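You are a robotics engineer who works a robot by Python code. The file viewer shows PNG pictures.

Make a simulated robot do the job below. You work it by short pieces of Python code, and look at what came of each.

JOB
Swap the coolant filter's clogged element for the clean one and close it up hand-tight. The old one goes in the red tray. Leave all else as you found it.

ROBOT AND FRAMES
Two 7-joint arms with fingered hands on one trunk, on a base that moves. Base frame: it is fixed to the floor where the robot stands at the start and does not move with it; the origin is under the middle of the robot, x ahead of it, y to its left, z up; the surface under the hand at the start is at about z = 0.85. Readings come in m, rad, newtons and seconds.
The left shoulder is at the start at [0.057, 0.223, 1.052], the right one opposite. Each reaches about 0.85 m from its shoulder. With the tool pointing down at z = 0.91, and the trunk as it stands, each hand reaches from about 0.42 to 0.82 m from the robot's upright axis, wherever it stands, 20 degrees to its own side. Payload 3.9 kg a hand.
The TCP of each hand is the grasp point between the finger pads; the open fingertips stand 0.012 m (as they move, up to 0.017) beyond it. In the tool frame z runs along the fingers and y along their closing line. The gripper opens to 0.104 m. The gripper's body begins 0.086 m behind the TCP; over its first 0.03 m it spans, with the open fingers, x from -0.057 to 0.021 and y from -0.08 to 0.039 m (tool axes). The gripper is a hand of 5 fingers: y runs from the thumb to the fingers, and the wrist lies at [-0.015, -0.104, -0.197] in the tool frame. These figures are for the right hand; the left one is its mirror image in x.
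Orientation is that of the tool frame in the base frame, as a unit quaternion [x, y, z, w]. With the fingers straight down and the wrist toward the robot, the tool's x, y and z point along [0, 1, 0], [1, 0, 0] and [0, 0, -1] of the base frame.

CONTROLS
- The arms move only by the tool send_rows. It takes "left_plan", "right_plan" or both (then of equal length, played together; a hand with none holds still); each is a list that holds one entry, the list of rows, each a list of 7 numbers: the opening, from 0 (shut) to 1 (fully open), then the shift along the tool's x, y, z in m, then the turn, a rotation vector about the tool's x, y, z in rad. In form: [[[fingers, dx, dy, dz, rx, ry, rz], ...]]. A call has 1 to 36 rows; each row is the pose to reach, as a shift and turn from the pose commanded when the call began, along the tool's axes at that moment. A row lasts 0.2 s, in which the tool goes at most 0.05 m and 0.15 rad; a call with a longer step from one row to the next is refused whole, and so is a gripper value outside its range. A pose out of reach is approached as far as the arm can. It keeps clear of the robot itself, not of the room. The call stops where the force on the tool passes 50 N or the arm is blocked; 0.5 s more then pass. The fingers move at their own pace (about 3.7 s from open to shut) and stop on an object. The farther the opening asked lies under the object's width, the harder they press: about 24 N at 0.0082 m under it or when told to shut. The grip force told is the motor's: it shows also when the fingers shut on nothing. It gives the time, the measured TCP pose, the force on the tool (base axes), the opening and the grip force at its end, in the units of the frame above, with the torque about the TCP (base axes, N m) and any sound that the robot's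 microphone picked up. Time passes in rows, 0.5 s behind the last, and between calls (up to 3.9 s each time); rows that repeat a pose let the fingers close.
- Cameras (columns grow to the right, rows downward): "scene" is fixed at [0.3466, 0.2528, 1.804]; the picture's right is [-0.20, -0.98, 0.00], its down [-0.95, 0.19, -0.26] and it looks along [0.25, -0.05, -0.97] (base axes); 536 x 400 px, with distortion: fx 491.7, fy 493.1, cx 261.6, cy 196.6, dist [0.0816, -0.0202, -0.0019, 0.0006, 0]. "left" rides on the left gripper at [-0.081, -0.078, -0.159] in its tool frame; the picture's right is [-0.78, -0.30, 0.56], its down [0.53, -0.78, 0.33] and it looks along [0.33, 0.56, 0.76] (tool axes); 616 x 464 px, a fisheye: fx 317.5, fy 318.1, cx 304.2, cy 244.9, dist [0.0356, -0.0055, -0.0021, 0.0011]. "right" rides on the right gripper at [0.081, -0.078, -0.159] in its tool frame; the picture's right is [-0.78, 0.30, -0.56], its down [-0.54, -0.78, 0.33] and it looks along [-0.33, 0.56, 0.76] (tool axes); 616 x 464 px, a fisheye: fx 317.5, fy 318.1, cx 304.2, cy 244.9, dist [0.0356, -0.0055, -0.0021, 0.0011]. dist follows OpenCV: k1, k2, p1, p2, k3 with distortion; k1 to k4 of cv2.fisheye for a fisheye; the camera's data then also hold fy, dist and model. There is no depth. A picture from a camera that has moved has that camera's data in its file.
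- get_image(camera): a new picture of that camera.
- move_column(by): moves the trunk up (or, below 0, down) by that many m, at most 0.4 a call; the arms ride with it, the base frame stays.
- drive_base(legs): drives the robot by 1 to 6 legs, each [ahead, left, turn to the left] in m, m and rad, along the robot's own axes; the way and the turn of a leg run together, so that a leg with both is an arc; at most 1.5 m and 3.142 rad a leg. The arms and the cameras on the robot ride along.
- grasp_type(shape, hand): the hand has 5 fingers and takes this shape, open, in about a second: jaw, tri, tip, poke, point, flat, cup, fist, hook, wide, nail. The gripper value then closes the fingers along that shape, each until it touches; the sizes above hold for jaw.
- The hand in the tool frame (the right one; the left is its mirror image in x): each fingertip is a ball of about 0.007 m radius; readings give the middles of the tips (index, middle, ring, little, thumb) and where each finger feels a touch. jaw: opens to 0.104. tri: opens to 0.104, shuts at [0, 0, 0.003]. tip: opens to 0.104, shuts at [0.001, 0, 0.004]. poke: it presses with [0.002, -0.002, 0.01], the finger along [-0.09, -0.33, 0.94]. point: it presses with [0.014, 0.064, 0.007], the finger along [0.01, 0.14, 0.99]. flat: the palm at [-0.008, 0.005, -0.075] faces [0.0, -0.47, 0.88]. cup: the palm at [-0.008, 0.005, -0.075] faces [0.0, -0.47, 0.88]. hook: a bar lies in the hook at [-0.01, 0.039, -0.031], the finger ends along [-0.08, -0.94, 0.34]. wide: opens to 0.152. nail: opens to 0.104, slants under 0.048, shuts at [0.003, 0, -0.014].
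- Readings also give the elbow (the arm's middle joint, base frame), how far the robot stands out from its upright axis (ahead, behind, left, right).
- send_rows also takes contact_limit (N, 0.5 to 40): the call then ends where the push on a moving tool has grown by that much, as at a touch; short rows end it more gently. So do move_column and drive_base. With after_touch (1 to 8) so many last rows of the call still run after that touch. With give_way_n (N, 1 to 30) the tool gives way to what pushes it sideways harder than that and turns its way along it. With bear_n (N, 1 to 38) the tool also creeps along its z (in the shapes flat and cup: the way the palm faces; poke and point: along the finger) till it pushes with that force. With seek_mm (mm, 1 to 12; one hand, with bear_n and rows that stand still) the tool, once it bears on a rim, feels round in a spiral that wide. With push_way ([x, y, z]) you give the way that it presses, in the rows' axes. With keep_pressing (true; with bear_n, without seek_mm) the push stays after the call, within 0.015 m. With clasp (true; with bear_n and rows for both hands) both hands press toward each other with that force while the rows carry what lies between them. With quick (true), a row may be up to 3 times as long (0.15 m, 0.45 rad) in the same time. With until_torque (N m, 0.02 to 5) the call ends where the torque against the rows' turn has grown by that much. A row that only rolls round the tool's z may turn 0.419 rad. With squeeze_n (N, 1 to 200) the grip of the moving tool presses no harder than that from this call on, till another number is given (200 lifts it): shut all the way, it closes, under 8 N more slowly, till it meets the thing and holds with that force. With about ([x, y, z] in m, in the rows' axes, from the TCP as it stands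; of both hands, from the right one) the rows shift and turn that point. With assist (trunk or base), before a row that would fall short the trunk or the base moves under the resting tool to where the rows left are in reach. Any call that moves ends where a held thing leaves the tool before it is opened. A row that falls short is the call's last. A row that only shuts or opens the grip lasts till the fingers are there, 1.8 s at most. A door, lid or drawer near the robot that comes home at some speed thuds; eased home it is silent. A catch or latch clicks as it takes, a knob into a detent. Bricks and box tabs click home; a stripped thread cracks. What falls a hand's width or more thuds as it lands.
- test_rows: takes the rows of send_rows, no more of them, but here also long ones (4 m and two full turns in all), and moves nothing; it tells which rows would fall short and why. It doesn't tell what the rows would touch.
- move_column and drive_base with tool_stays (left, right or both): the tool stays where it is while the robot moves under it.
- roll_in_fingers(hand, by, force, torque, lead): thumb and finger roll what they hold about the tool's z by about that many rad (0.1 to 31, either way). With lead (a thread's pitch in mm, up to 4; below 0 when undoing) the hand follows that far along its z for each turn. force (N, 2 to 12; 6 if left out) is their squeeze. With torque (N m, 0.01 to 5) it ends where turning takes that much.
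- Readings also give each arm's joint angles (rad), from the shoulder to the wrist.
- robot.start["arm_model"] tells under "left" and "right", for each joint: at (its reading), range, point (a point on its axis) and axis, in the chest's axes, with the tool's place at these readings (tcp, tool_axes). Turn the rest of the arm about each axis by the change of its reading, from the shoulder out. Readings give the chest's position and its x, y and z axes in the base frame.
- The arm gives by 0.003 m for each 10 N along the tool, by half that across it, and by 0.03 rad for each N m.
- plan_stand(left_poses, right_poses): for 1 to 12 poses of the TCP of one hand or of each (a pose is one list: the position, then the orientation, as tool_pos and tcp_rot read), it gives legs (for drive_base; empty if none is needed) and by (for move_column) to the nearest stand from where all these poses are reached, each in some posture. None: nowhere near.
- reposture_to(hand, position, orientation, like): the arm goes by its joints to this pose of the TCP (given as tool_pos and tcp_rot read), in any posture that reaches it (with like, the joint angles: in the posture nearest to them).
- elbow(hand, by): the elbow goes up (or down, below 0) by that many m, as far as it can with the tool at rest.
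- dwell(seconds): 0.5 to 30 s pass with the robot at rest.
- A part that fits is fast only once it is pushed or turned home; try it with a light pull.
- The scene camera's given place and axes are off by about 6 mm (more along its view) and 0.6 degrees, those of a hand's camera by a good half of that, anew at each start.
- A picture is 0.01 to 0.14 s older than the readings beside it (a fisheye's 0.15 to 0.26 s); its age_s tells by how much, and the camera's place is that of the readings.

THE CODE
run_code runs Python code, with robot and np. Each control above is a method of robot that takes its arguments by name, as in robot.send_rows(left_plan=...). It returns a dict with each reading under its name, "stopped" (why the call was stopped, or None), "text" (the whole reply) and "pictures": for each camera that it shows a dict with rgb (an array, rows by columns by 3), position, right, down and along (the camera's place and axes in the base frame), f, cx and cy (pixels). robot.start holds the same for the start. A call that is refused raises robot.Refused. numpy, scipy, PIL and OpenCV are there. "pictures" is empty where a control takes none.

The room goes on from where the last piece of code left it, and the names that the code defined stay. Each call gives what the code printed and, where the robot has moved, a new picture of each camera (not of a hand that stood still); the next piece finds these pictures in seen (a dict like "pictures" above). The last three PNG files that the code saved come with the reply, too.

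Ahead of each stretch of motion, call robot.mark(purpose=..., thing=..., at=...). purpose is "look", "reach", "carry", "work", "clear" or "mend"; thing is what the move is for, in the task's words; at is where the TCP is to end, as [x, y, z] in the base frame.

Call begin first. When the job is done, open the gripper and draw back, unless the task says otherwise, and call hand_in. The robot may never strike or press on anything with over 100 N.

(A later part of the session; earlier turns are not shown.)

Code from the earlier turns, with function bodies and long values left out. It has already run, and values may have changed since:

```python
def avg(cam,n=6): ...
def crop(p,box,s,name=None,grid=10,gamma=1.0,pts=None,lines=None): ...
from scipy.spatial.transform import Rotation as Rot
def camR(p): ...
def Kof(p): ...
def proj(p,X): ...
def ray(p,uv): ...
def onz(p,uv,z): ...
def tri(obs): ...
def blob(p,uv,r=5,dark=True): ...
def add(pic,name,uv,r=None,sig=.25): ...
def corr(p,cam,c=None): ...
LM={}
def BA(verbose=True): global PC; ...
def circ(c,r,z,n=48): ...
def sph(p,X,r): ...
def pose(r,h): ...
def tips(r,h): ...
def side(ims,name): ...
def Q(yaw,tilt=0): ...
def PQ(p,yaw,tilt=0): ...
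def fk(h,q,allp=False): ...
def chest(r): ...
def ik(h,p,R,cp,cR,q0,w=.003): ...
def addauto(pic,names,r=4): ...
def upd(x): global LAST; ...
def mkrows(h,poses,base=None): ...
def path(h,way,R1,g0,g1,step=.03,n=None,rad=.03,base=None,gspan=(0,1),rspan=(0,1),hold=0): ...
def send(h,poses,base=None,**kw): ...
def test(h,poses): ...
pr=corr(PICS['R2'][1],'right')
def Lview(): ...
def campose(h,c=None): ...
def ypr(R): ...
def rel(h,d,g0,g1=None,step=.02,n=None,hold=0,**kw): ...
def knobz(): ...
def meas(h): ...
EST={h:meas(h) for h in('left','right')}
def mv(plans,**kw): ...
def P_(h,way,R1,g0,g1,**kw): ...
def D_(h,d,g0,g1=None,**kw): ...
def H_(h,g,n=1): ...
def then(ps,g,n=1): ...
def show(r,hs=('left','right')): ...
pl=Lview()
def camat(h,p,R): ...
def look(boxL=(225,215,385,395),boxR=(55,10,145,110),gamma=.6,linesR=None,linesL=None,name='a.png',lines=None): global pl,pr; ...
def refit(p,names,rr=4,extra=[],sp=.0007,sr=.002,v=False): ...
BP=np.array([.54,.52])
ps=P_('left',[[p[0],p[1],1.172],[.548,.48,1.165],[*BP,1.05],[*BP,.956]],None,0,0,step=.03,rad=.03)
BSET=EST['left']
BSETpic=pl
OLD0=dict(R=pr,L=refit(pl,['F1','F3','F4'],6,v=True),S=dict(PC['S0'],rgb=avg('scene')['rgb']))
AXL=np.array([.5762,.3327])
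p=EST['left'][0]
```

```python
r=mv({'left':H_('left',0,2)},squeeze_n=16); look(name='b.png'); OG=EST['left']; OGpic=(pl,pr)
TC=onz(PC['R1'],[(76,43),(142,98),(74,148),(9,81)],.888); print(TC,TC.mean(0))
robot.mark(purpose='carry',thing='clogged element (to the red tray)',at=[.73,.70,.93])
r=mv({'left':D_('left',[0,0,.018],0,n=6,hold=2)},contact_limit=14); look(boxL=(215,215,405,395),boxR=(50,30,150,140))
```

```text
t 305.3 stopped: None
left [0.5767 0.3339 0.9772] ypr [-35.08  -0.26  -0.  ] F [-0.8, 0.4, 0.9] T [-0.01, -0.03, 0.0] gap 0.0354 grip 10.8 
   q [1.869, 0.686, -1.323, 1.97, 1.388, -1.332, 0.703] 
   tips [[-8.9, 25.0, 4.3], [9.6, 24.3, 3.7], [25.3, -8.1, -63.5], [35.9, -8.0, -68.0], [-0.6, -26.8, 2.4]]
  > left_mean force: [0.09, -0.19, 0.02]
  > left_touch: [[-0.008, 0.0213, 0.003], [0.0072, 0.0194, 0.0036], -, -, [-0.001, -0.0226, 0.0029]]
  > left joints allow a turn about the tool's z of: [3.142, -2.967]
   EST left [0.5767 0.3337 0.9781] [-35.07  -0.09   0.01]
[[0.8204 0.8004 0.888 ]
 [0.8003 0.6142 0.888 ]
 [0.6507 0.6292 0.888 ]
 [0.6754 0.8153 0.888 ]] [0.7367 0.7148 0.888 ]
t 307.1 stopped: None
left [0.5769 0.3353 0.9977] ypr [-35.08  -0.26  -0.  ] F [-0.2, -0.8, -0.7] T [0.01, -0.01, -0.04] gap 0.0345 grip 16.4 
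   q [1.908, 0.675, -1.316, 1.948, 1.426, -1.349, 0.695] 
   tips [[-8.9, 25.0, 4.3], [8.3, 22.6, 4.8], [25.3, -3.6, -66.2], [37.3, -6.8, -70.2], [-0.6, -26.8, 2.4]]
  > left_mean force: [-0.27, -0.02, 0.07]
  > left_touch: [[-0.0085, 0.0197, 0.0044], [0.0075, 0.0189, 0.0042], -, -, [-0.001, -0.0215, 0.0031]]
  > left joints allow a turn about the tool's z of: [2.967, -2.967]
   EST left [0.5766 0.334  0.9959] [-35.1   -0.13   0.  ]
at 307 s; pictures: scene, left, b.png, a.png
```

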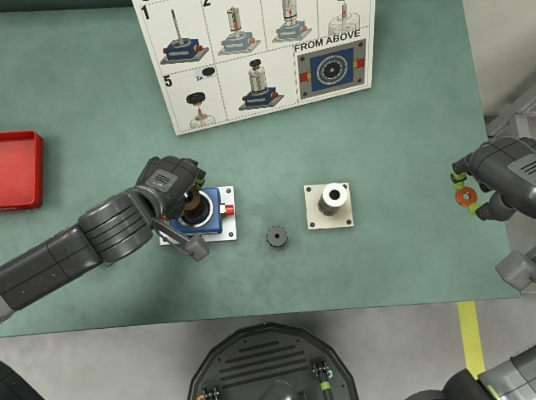

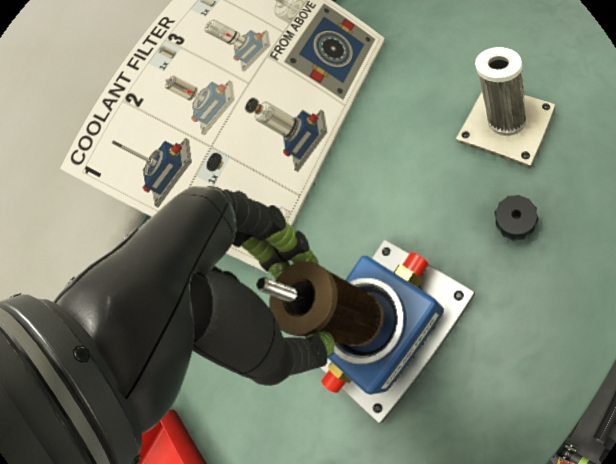

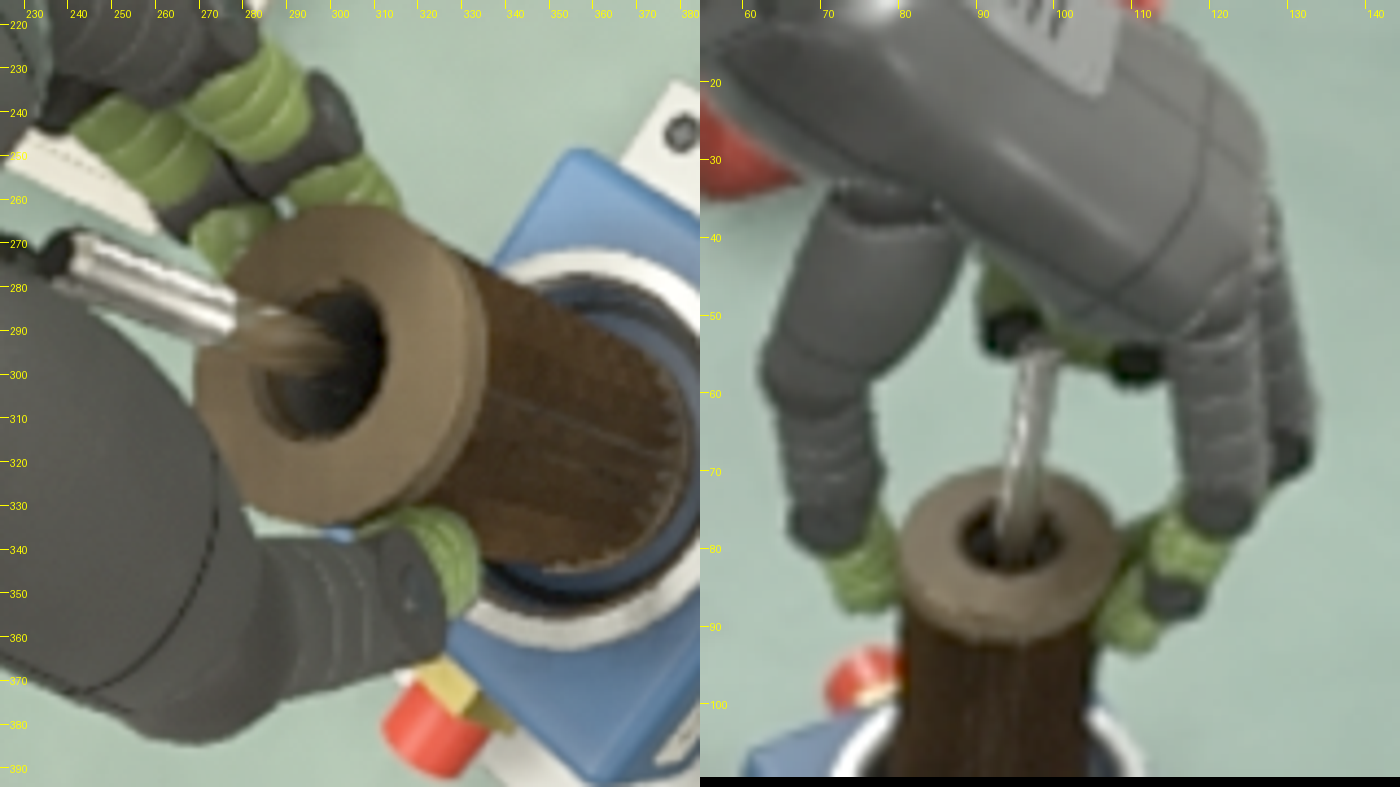

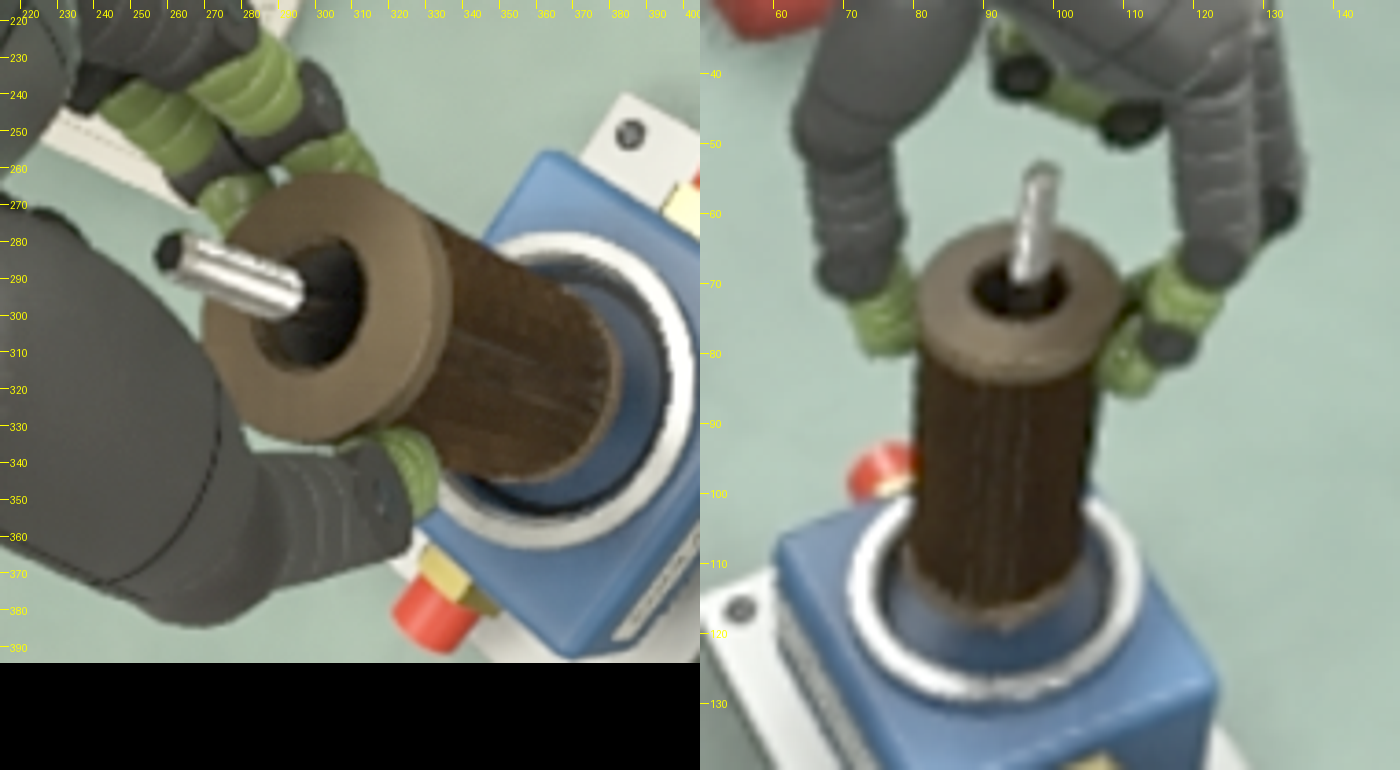

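```python
p=EST['left'][0]; TP=np.array([.73,.705])
ps=P_('left',[[*AXL,1.155],[.70,.63,1.09],[*TP,1.02],[*TP,.942]],Q(-10),0,0,step=.035,rad=.03,rspan=(.27,.85))
print(len(ps),test('left',ps).split('\n')[0])
r=mv({'left':ps})
r=mv({'left':D_('left',[0,0,-.024],0,n=10)},contact_limit=2.5); look(boxL=(200,170,480,430),boxR=(50,30,150,140))
```

```text
29 every row is in reach
t 314.0 stopped: None
left [0.7287 0.7068 0.9447] ypr [-9.98  0.25  0.06] F [0.2, -0.7, -0.2] T [-0.02, -0.01, 0.01] gap 0.0345 grip 16.4 
   q [1.747, 1.005, -1.286, 1.166, 1.482, -1.201, -0.038] 
   tips [[-8.9, 25.0, 4.3], [9.0, 21.8, 4.5], [25.3, -3.6, -66.2], [37.3, -6.8, -70.2], [-0.6, -26.6, 3.6]]
  > left_touch: [[-0.0079, 0.0213, 0.004], [0.0068, 0.0188, 0.0036], -, -, [-0.0024, -0.0218, 0.0024]]
  > left joints allow a turn about the tool's z of: [0.698, -2.094]
   EST left [0.7296 0.7057 0.9428] [-10.02   0.06   0.01]
t 316.2 stopped: stopped in row 9 (left hand): the force on the tool changed by as much as was asked; the commanded pose now lies on the row's line, as far along as the tool got
left [0.7292 0.7027 0.9268] ypr [-9.98  0.25  0.06] F [-0.3, 0.0, 0.0] T [-0.04, 0.02, -0.03] gap 0.0348 grip 16.0 
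   q [1.709, 1.009, -1.285, 1.18, 1.473, -1.168, -0.031] 
   tips [[-8.9, 25.0, 4.3], [9.0, 24.2, 4.0], [25.3, -3.6, -66.2], [37.3, -6.8, -70.2], [0.9, -26.6, 2.8]]
  > left_touch: [[-0.0075, 0.022, 0.0037], [0.0065, 0.0189, 0.004], -, -, [0.0002, -0.0218, 0.0029]]
  > left joints allow a turn about the tool's z of: [0.873, -2.094]
   EST left [0.7295 0.7033 0.9263] [-10.03   0.21   0.04]
at 316 s; pictures: scene, left, a.png
```

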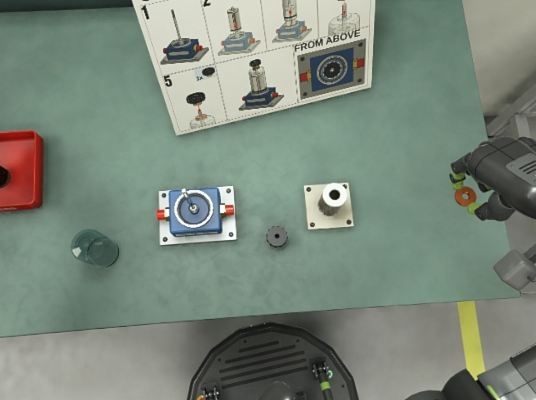

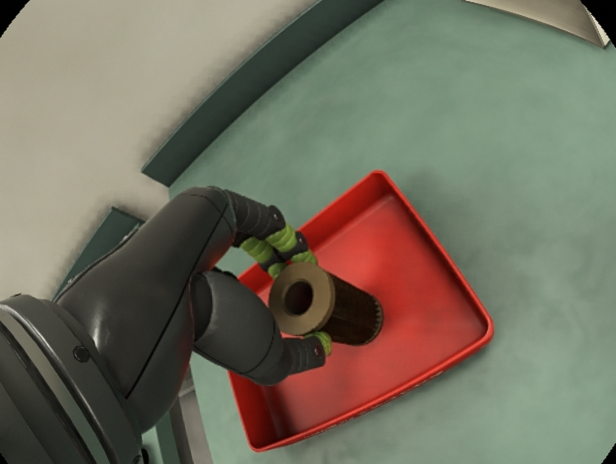

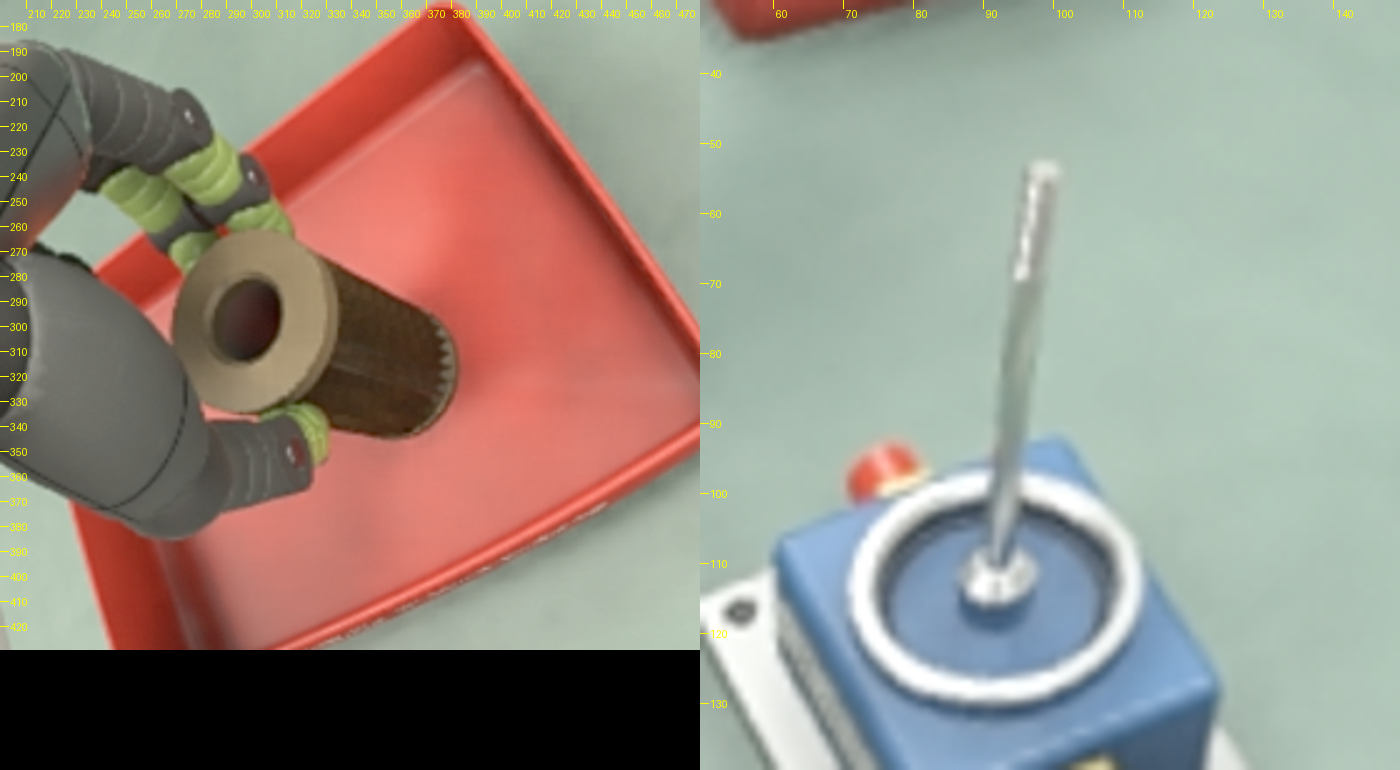

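```python
SEAT=dict(R=pr,S=dict(PC['S0'],rgb=avg('scene')['rgb']))
p=EST['left'][0]; NP=LM['Etop'][:2]+(np.array([.5768,.3323])-LM['Rod'][:2]); print(NP)
robot.mark(purpose='clear',thing='clogged element',at=[*TP,.96])
r=mv({'left':H_('left',.58)+D_('left',[0,0,.03],.58,n=3)})
robot.mark(purpose='reach',thing='clean element',at=[*NP,.932])
ps=P_('left',[[p[0],p[1],1.0],[.63,.42,1.09],[.585,.26,1.085],[*NP,1.0],[*NP,.962]],Q(-40),.58,.62,step=.045,rad=.04)
print(len(ps),test('left',ps).split('\n')[0])
r=mv({'left':ps}); print(r['left_elbow']); look(boxL=(235,215,445,405),boxR=(125,170,225,295))
```

```text
[0.5431 0.0747]
t 318.6 stopped: None
left [0.7273 0.7037 0.9582] ypr [-9.98  0.16 -0.01] F [0.1, -0.3, 0.8] T [-0.01, 0.0, 0.01] gap 0.0605 grip 0.0 
   q [1.763, 0.993, -1.26, 1.155, 1.471, -1.237, -0.038] 
   tips [[-9.1, 37.3, 4.5], [8.7, 37.0, 4.2], [24.6, -6.7, -56.3], [36.8, -7.3, -62.2], [0.1, -38.5, 2.6]]
  > left joints allow a turn about the tool's z of: [0.698, -2.094]
   EST left [0.7289 0.7034 0.9569] [-10.05   0.21   0.02]
26 every row is in reach
t 324.7 stopped: None
left [0.5462 0.0751 0.9614] ypr [-39.79   0.21   0.35] F [-0.5, -0.3, 0.2] T [0.0, 0.02, -0.01] gap 0.0637 grip 0.0 
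   q [2.032, -0.049, -1.55, 1.539, 1.339, -1.199, 0.986] 
   tips [[-9.0, 39.4, 4.2], [8.9, 38.7, 3.3], [24.6, -6.7, -56.3], [36.8, -7.3, -62.2], [-0.1, -40.0, 3.3]]
  > left joints allow a turn about the tool's z of: [1.745, -0.873]
   EST left [0.5441 0.0749 0.9615] [-39.95   0.06   0.13]
[0.4591, 0.4569, 1.1466]
at 325 s; pictures: scene, left, a.png
```

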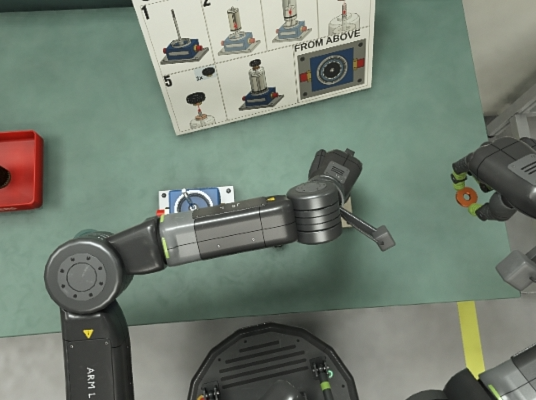

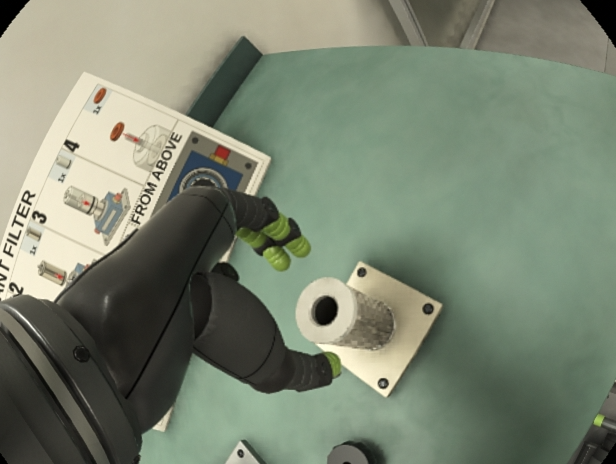

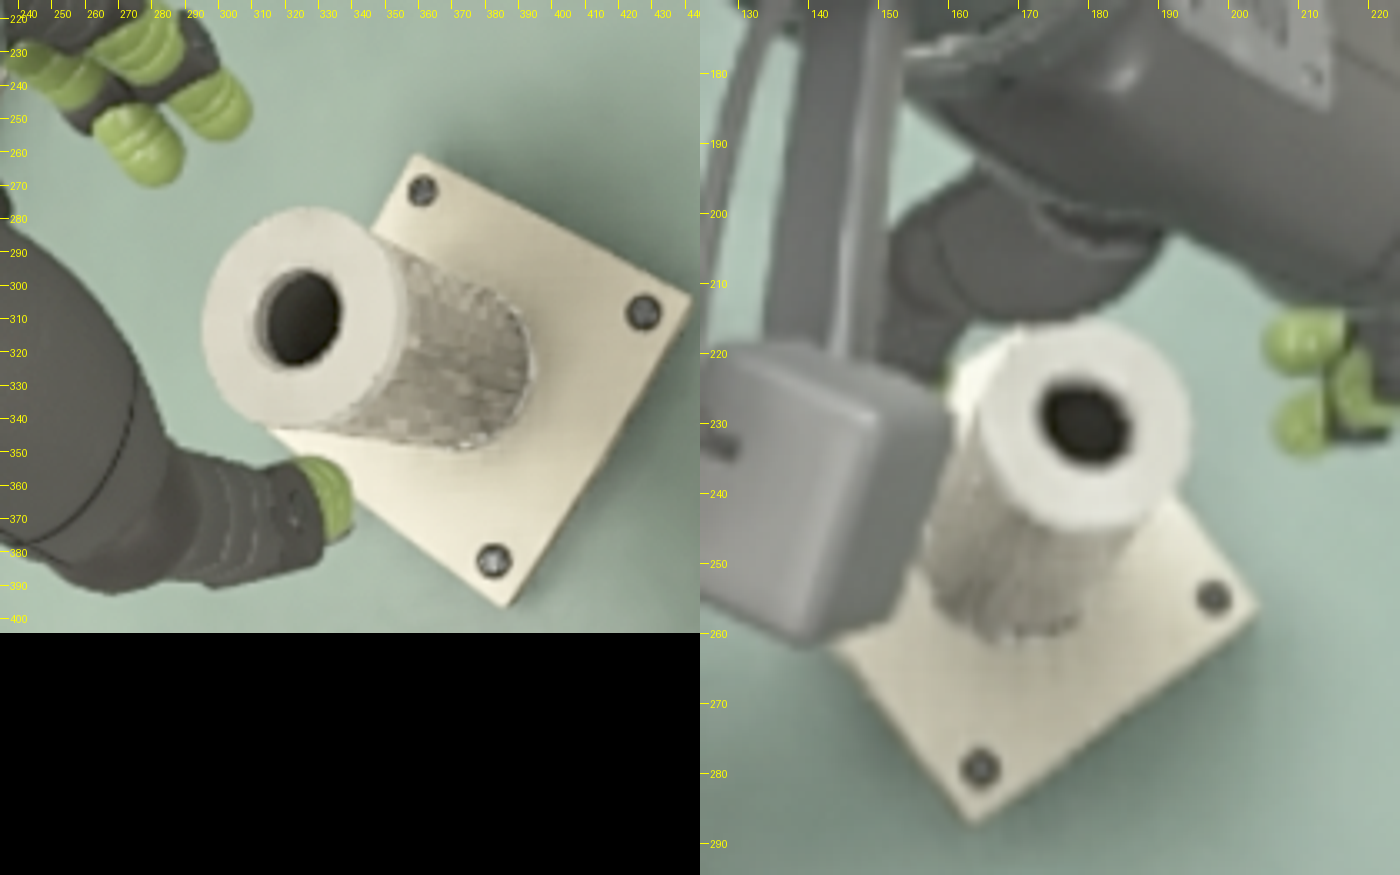

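```python
def toolV(h,c):
    c0=camat(h,[0,0,0],Rot.identity()); R=Rot.from_matrix(camR(c)@camR(c0).T); return c['position']-R.apply(c0['position']),R
def intool(h,c,X):
    p,R=toolV(h,c); return R.inv().apply(np.array(X)-p)
q=refit(pl,['T1','T4','F2'],8,extra=[(LM['Etop'],np.array([323.5,309.7]))],v=True); pv,Rv=toolV('left',q); print(pv,ypr(Rv))
e=intool('left',q,onz(q,(323.5,309.7),LM['Etop'][2])); print('new top in tool',e)
qo=refit(OGpic[0],['F1','F2','F4','T1','T3','T4'],7,v=True); print('old top in tool',intool('left',qo,onz(qo,(297.5,297.5),.987)),toolV('left',qo)[0])
d=Rv.apply(e-np.array([0,-.001,-.009])); print(d)
assert np.abs(d[:2]).max()<.005
r=mv({'left':then(D_('left',d,.62,.52,n=4),0,3)},squeeze_n=14); look(boxL=(235,215,445,405),boxR=(125,170,225,295))
```

```text
refit 3 [ 0.0003 -0.0003  0.0002  0.0009 -0.0004 -0.0004] [-0.05 -0.24 -0.12  0.09  0.16  0.07]
[0.5456 0.0747 0.9599] [-39.9    0.09   0.4 ]
new top in tool [-0.0018 -0.0019  0.019 ]
refit 6 [ 0.0001  0.0002 -0.0003  0.0007  0.0016 -0.0003] [-0.1   0.14 -0.09  0.17  0.08 -0.12 -0.04 -0.02  0.17 -0.09  0.06 -0.1 ]
old top in tool [-0.0017  0.0006 -0.0093] [0.577  0.335  0.9777]
[-0.0018 -0.0006 -0.028 ]
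t 327.6 stopped: None
left [0.5425 0.0761 0.9326] ypr [-39.79   0.21   0.35] F [0.3, 0.8, -0.5] T [-0.02, -0.02, -0.01] gap 0.0363 grip 13.3 
   q [1.988, -0.047, -1.587, 1.576, 1.278, -1.173, 1.031] 
   tips [[-9.3, 26.0, 3.6], [8.8, 24.6, 3.4], [24.8, -6.7, -63.4], [35.9, -6.8, -68.3], [0.6, -26.0, 3.3]]
  > left_mean force: [-0.21, -0.1, 0.19]
  > left_touch: [[-0.0087, 0.0215, 0.0043], [0.0079, 0.0198, 0.0028], -, -, [-0.001, -0.0208, 0.0021]]
  > left joints allow a turn about the tool's z of: [1.745, -1.047]
   EST left [0.5425 0.0748 0.933 ] [-39.91   0.12   0.21]
at 328 s; pictures: scene, left, a.png
```

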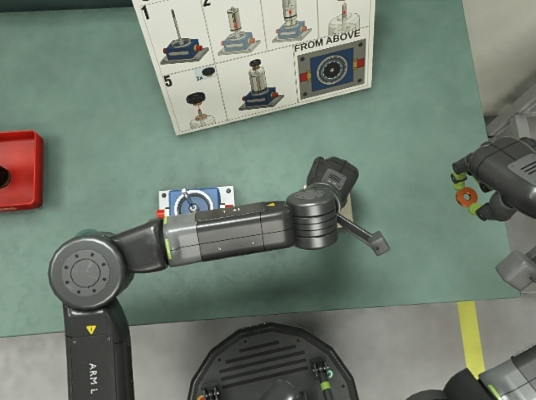

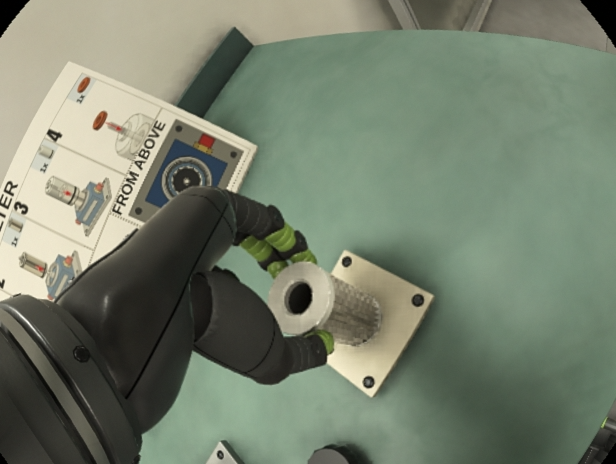

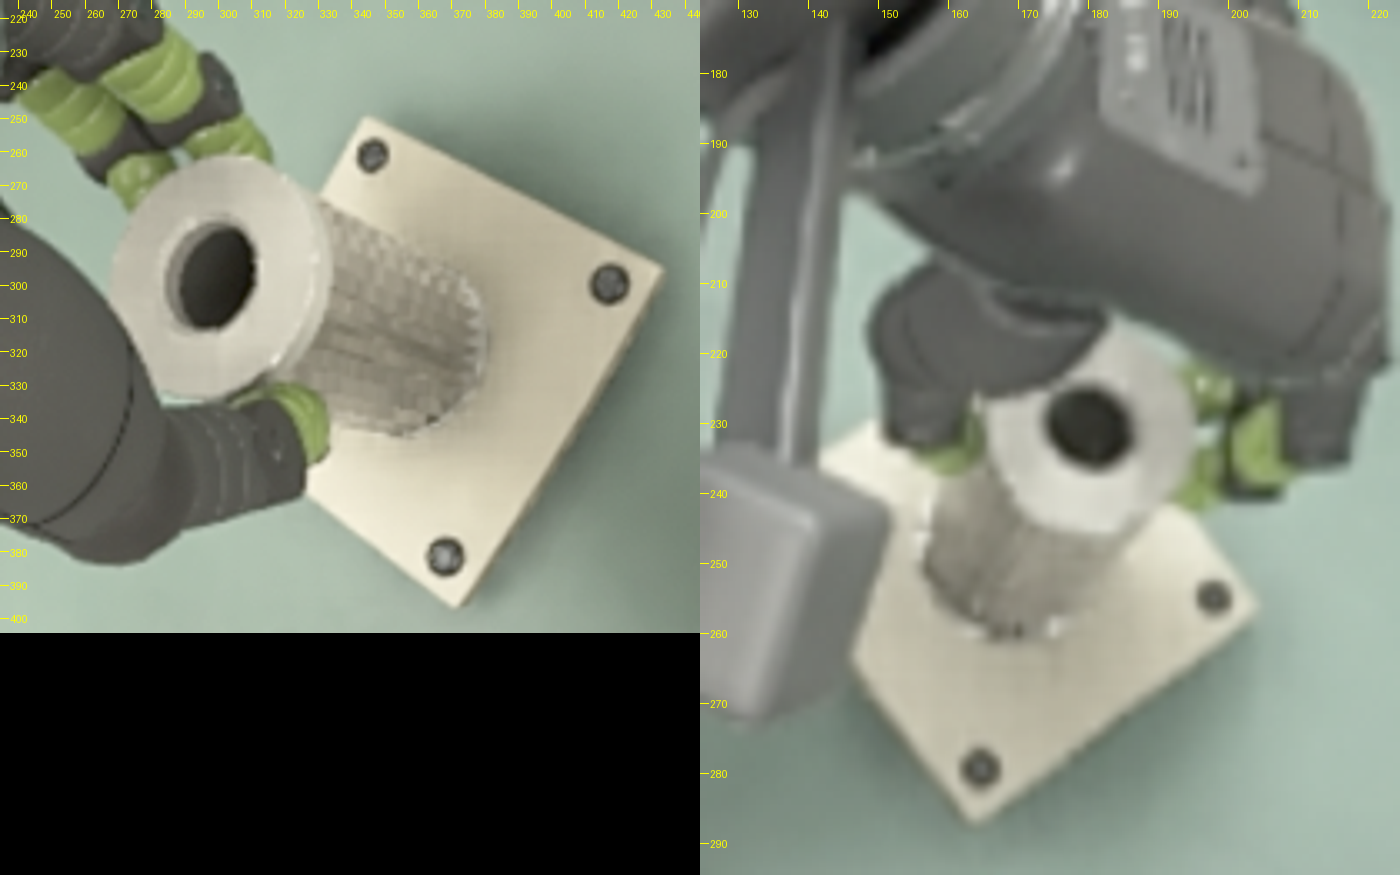

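```python
p=EST['left'][0]; AXE=np.array([.5768,.333])
robot.mark(purpose='carry',thing='clean element (onto the rod)',at=[*AXE,.978])
ps=P_('left',[[p[0],p[1],1.01],[.56,.22,1.14],[*AXE,1.14],[*AXE,1.122]],Q(-35),0,0,step=.035,rad=.03,rspan=(.2,.85))
print(len(ps),test('left',ps).split('\n')[0])
r=mv({'left':ps}); look(boxL=(255,235,445,405),boxR=(55,0,155,135))
```

```text
17 every row is in reach
t 331.3 stopped: None
left [0.5749 0.3342 1.1208] ypr [-34.97  -0.26  -0.  ] F [0.6, 0.1, -0.3] T [0.01, 0.0, 0.02] gap 0.0357 grip 13.3 
   q [2.173, 0.592, -1.288, 1.698, 1.667, -1.477, 0.581] 
   tips [[-9.3, 26.0, 3.6], [8.7, 24.3, 3.5], [25.2, -5.0, -65.2], [36.8, -6.6, -70.7], [0.6, -26.0, 3.3]]
  > left_touch: [[-0.0079, 0.0207, 0.0044], [0.0078, 0.02, 0.0043], -, -, [-0.0008, -0.0211, 0.0028]]
  > left joints allow a turn about the tool's z of: [1.745, -2.269]
   EST left [0.5764 0.3335 1.1215] [-35.04  -0.11  -0.02]
at 331 s; pictures: scene, left, a.png
```

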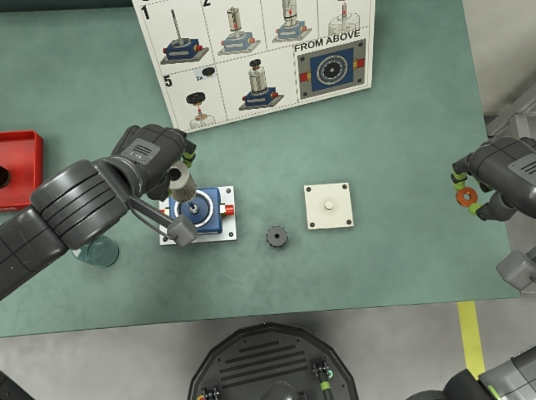

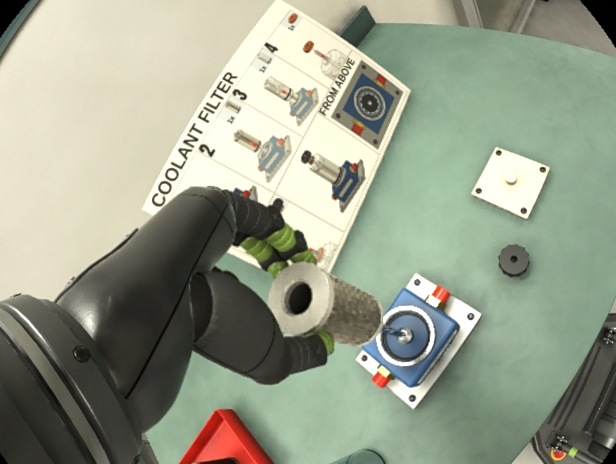

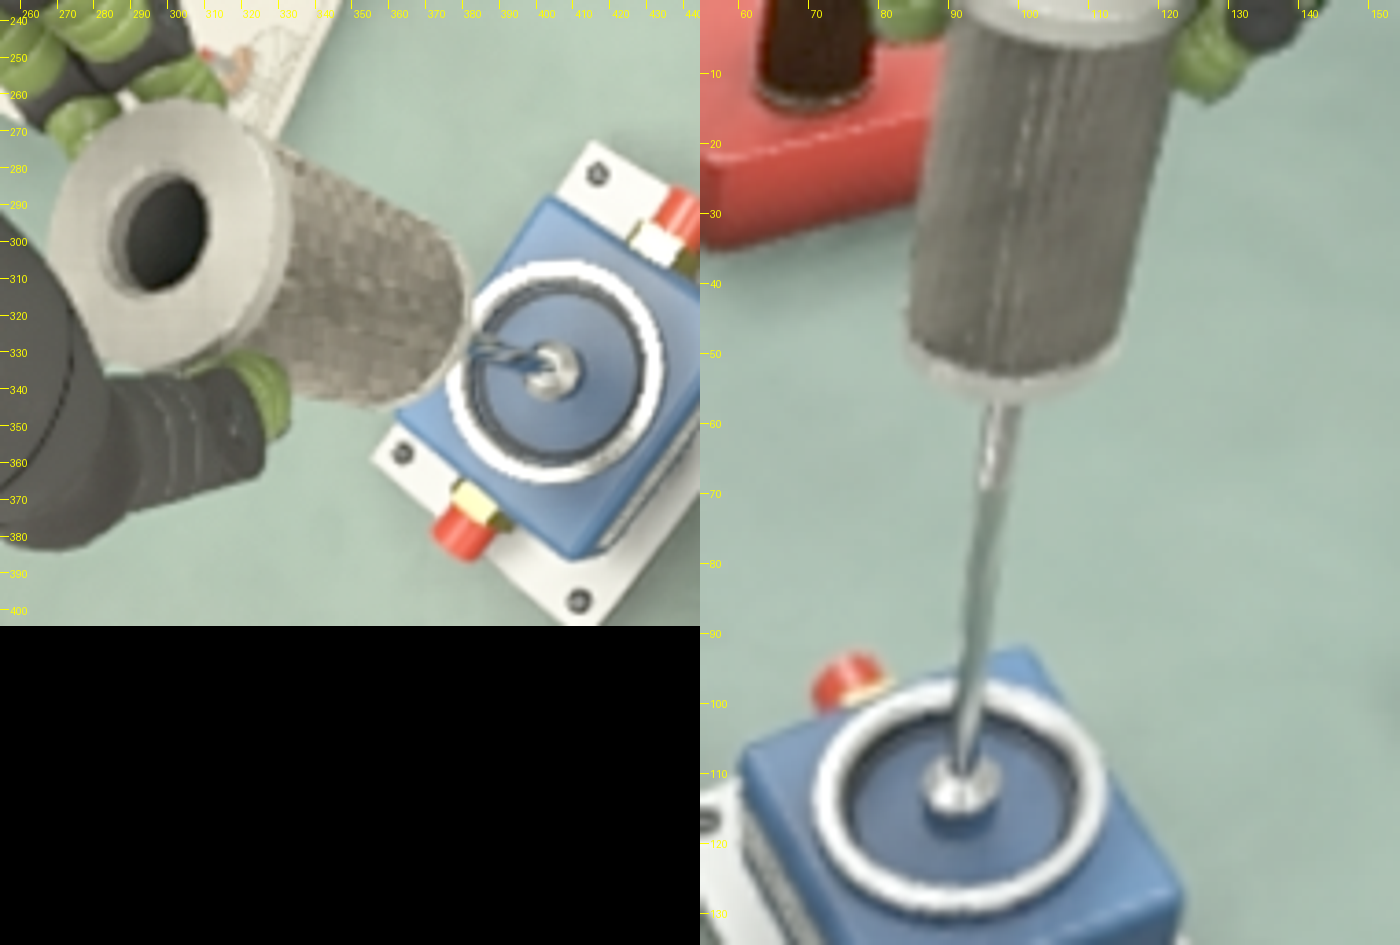

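```python
q=refit(pl,['F1','F2','F3','F4','T1','T3','T4'],4,v=True); pv,Rv=toolV('left',q); print(pv,ypr(Rv)); A=LM['Rod']
zt=pv[2]+.009; mod=[circ(A,.0222,zt),circ(A,.0102,zt),circ(A,.0222,zt-.085)]
side([crop(q,(255,245,405,365),5.5,lines=[proj(q,m) for m in mod]),crop(pr,(70,0,140,75),8,lines=[proj(pr,m) for m in mod])],'a.png')
```

```text
refit 7 [-0.0007 -0.0004 -0.0016  0.0013 -0.0002 -0.0006] [ 0.02  0.01 -0.11  0.13 -0.06 -0.01 -0.1   0.07 -0.09 -0.14  0.2  -0.04  0.11 -0.12]
[0.5758 0.3345 1.122 ] [-35.25  -0.44  -0.14]
at 331 s; pictures: a.png
```

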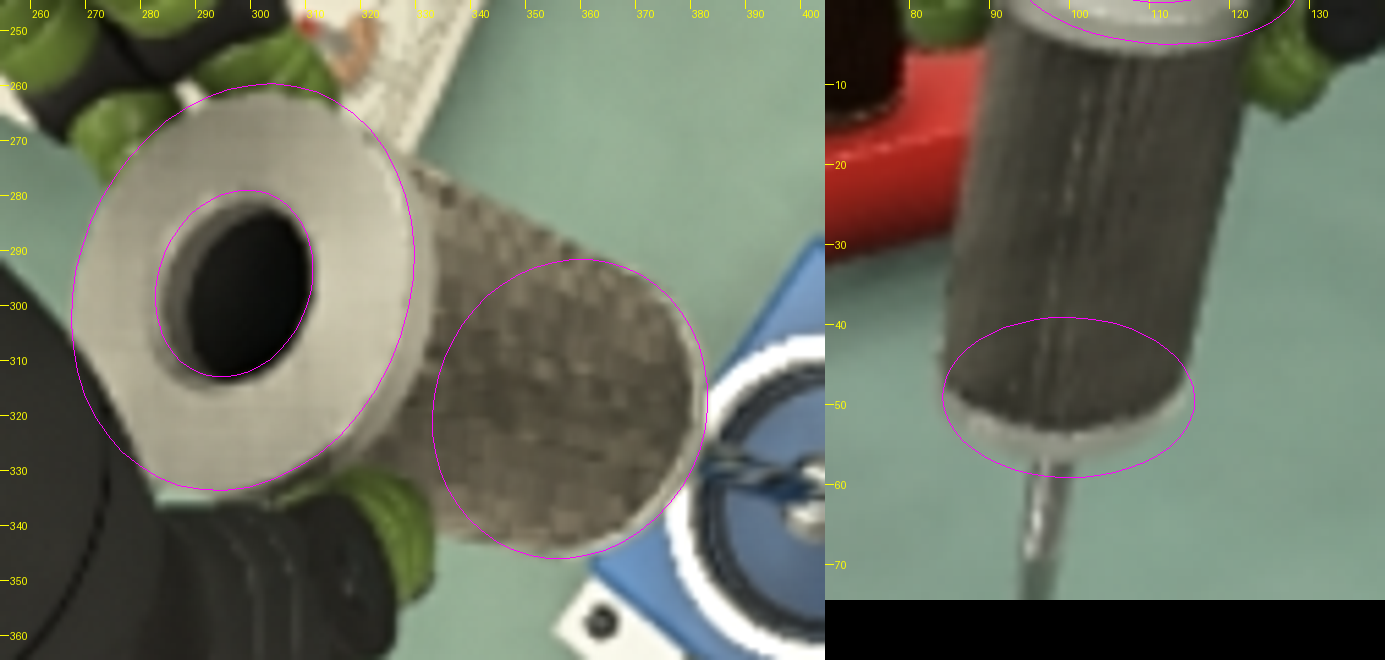

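```python
p=EST['left'][0]; xy=p[:2]+[.0003,-.0008]
ps=P_('left',[[*xy,1.11],[*xy,.992]],Q(-35),0,0,step=.02,rad=.005)
ps+=[(np.r_[xy,z],Q(-35),0) for z in np.arange(.990,.9715,-.002)]
r=mv({'left':ps},contact_limit=5); look(boxL=(215,215,405,395),boxR=(50,30,150,140),lines=[circ(A,.0222,.987),circ(A,.0222,.902)])
```

```text
t 338.9 stopped: stopped in row 19 (left hand): the force on the tool changed by as much as was asked; the commanded pose now lies on the row's line, as far along as the tool got
left [0.5772 0.3329 0.9791] ypr [-34.97  -0.2   -0.11] F [-1.3, 1.0, 1.5] T [-0.01, 0.04, -0.01] gap 0.0358 grip 14.2 
   q [1.948, 0.689, -1.428, 1.965, 1.421, -1.26, 0.719] 
   tips [[-8.0, 24.8, 3.4], [8.8, 24.4, 3.2], [24.8, -4.0, -65.9], [36.8, -6.6, -70.7], [0.3, -27.4, 3.4]]
  > left_touch: [[-0.0068, 0.02, 0.0028], [0.0069, 0.0186, 0.0031], -, -, [-0.0011, -0.0221, 0.0025]]
  > left joints allow a turn about the tool's z of: [3.142, -2.967]
   EST left [0.5778 0.3331 0.9787] [-35.02  -0.13  -0.12]
at 339 s; pictures: scene, left, a.png
```

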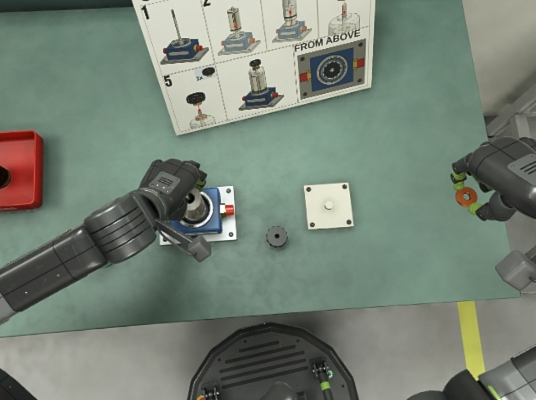

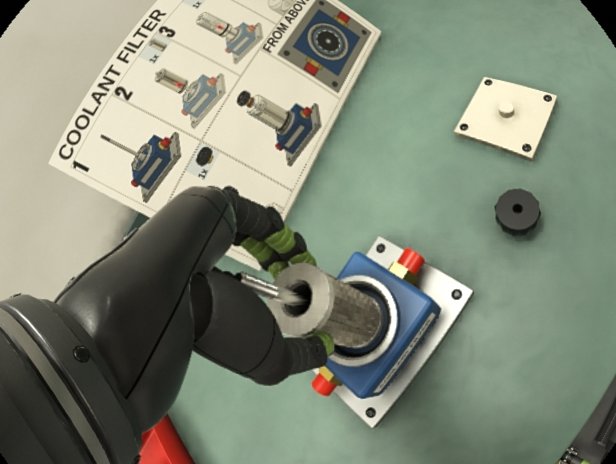

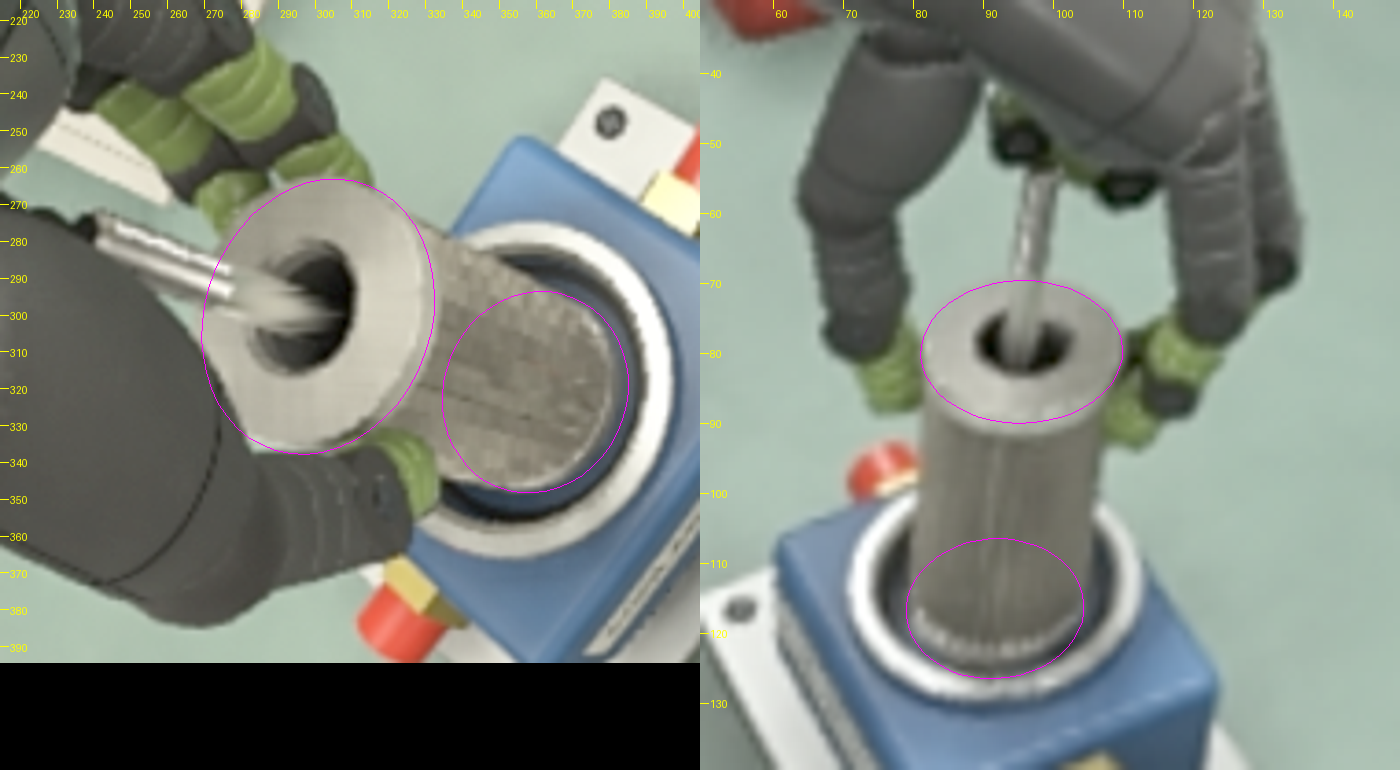

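```python
robot.mark(purpose='work',thing='clean element (press home)',at=[*xy,.977])
r=mv({'left':H_('left',0,5)},bear_n=10); look(boxL=(215,215,405,395),boxR=(50,30,150,140),lines=[circ(A,.0222,.987),circ(A,.0222,.902)])
def elz(c):
    return onz(c,[(95.3,79.3)],.987)
side([crop(OLD0['R'],(70,60,120,135),12,lines=[proj(OLD0['R'],circ(A,.0222,.987))]),crop(pr,(70,60,120,135),12,lines=[proj(pr,circ(A,.0222,.987))])],'b.png')
```

```text
t 340.1 stopped: None
left [0.5773 0.3316 0.9788] ypr [-34.87  -0.36  -0.06] F [-2.1, 2.6, 9.4] T [0.03, 0.04, 0.03] gap 0.0365 grip 13.8 
   q [1.943, 0.689, -1.428, 1.965, 1.412, -1.257, 0.721] 
   tips [[-6.8, 24.1, 4.3], [8.8, 24.4, 3.2], [24.8, -4.0, -65.9], [36.8, -6.6, -70.7], [1.4, -27.5, 2.8]]
  > left_mean force: [-1.19, 2.5, 7.19]
  > left_touch: [[-0.0072, 0.0193, 0.0036], [0.0061, 0.0192, 0.0032], -, -, [0.0004, -0.0223, 0.0031]]
  > left joints allow a turn about the tool's z of: [3.142, -2.967]
   EST left [0.577  0.3317 0.9779] [-34.97  -0.33  -0.05]
at 340 s; pictures: scene, a.png, b.png
```

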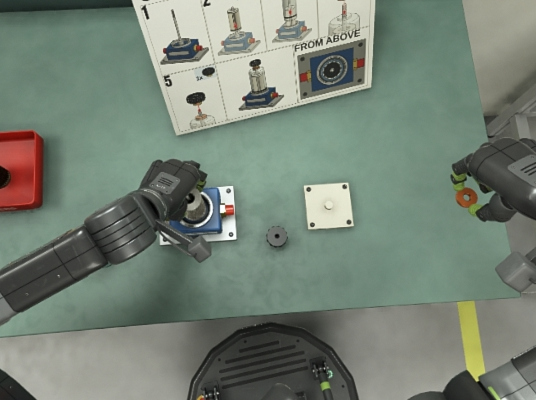

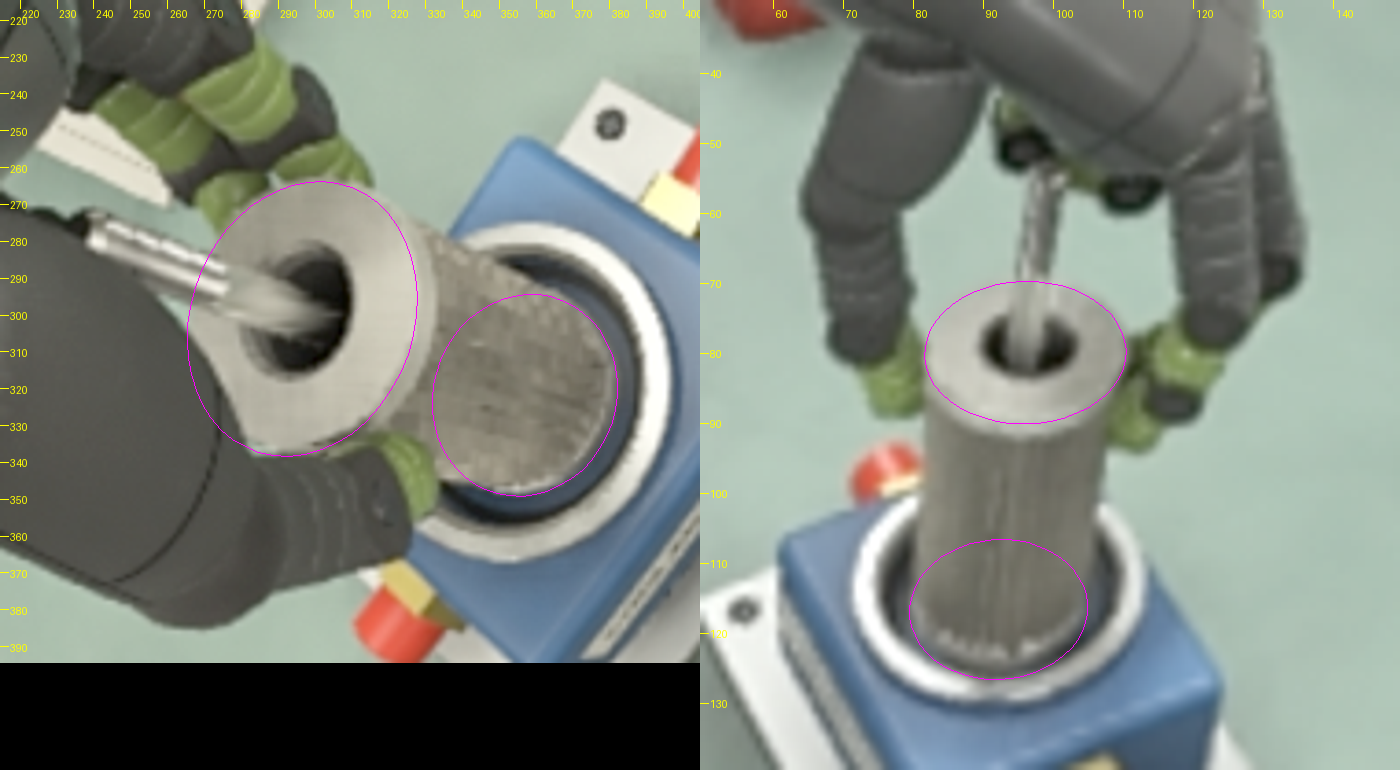

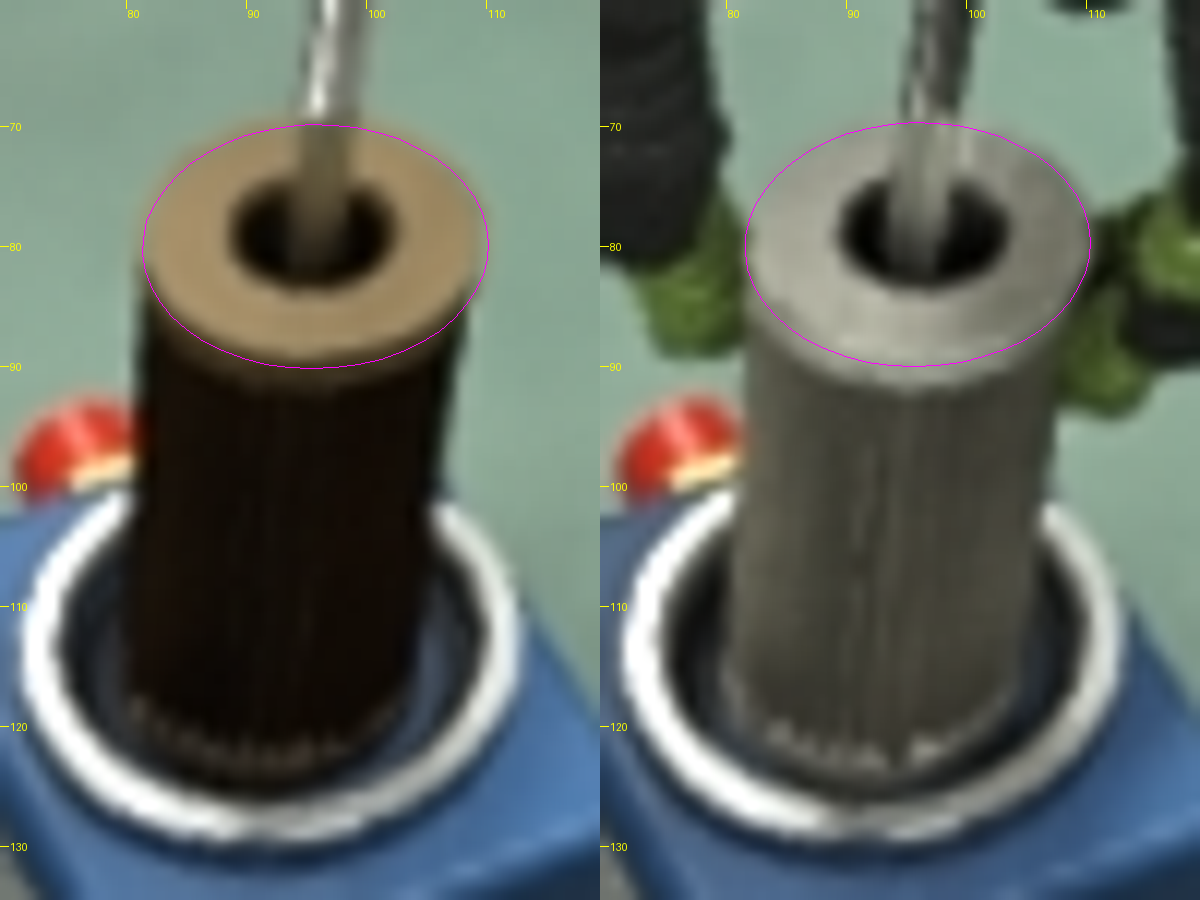

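```python
robot.mark(purpose='clear',thing='clean element',at=[*xy,1.03])
r=mv({'left':[(EST['left'][0]+[0,0,.001],EST['left'][1],.6)]+D_('left',[0,0,.05],.6,.66,n=4)})
p=EST['left'][0]; b=BSET[0]
robot.mark(purpose='reach',thing='clear filter bowl',at=list(b))
r=mv({'left':P_('left',[[p[0],p[1],1.08],[b[0],b[1],1.03],[b[0],b[1],b[2]]],Q(-35),.66,.74,step=.04,rad=.025,gspan=(0,.5))})
look(boxL=(235,215,425,395),boxR=(50,30,150,140))
side([crop(BSETpic,(255,235,415,375),4.4,gamma=.7),crop(pl,(255,235,415,375),4.4,gamma=.7)],'b.png')
```

```text
t 342.2 stopped: None
left [0.5776 0.3324 1.0249] ypr [-34.97  -0.05  -0.15] F [-0.5, -0.8, 0.1] T [-0.02, 0.0, -0.01] gap 0.0679 grip 0.1 
   q [2.012, 0.663, -1.365, 1.897, 1.508, -1.335, 0.675] 
   tips [[-8.2, 41.2, 3.5], [8.3, 40.2, 4.3], [25.9, -7.1, -55.9], [37.6, -8.5, -62.4], [0.1, -41.4, 2.9]]
  > left joints allow a turn about the tool's z of: [2.443, -2.967]
   EST left [0.5774 0.332  1.0264] [-35.    -0.25  -0.08]
t 345.8 stopped: None
left [0.5411 0.5184 0.9375] ypr [-34.97  -0.05  -0.15] F [0.5, 0.3, 0.6] T [0.01, 0.0, -0.01] gap 0.0778 grip 0.0 
   q [1.785, 1.281, -1.351, 2.126, 1.571, -1.161, 0.258] 
   tips [[-8.9, 45.5, 3.6], [8.9, 46.7, 4.0], [24.2, -5.7, -56.0], [37.6, -8.5, -62.4], [-0.6, -47.3, 3.5]]
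  > left joints allow a turn about the tool's z of: [3.142, -2.967]
   EST left [0.5409 0.5182 0.9363] [-35.08  -0.09  -0.17]
at 346 s; pictures: scene, left, a.png, b.png
```

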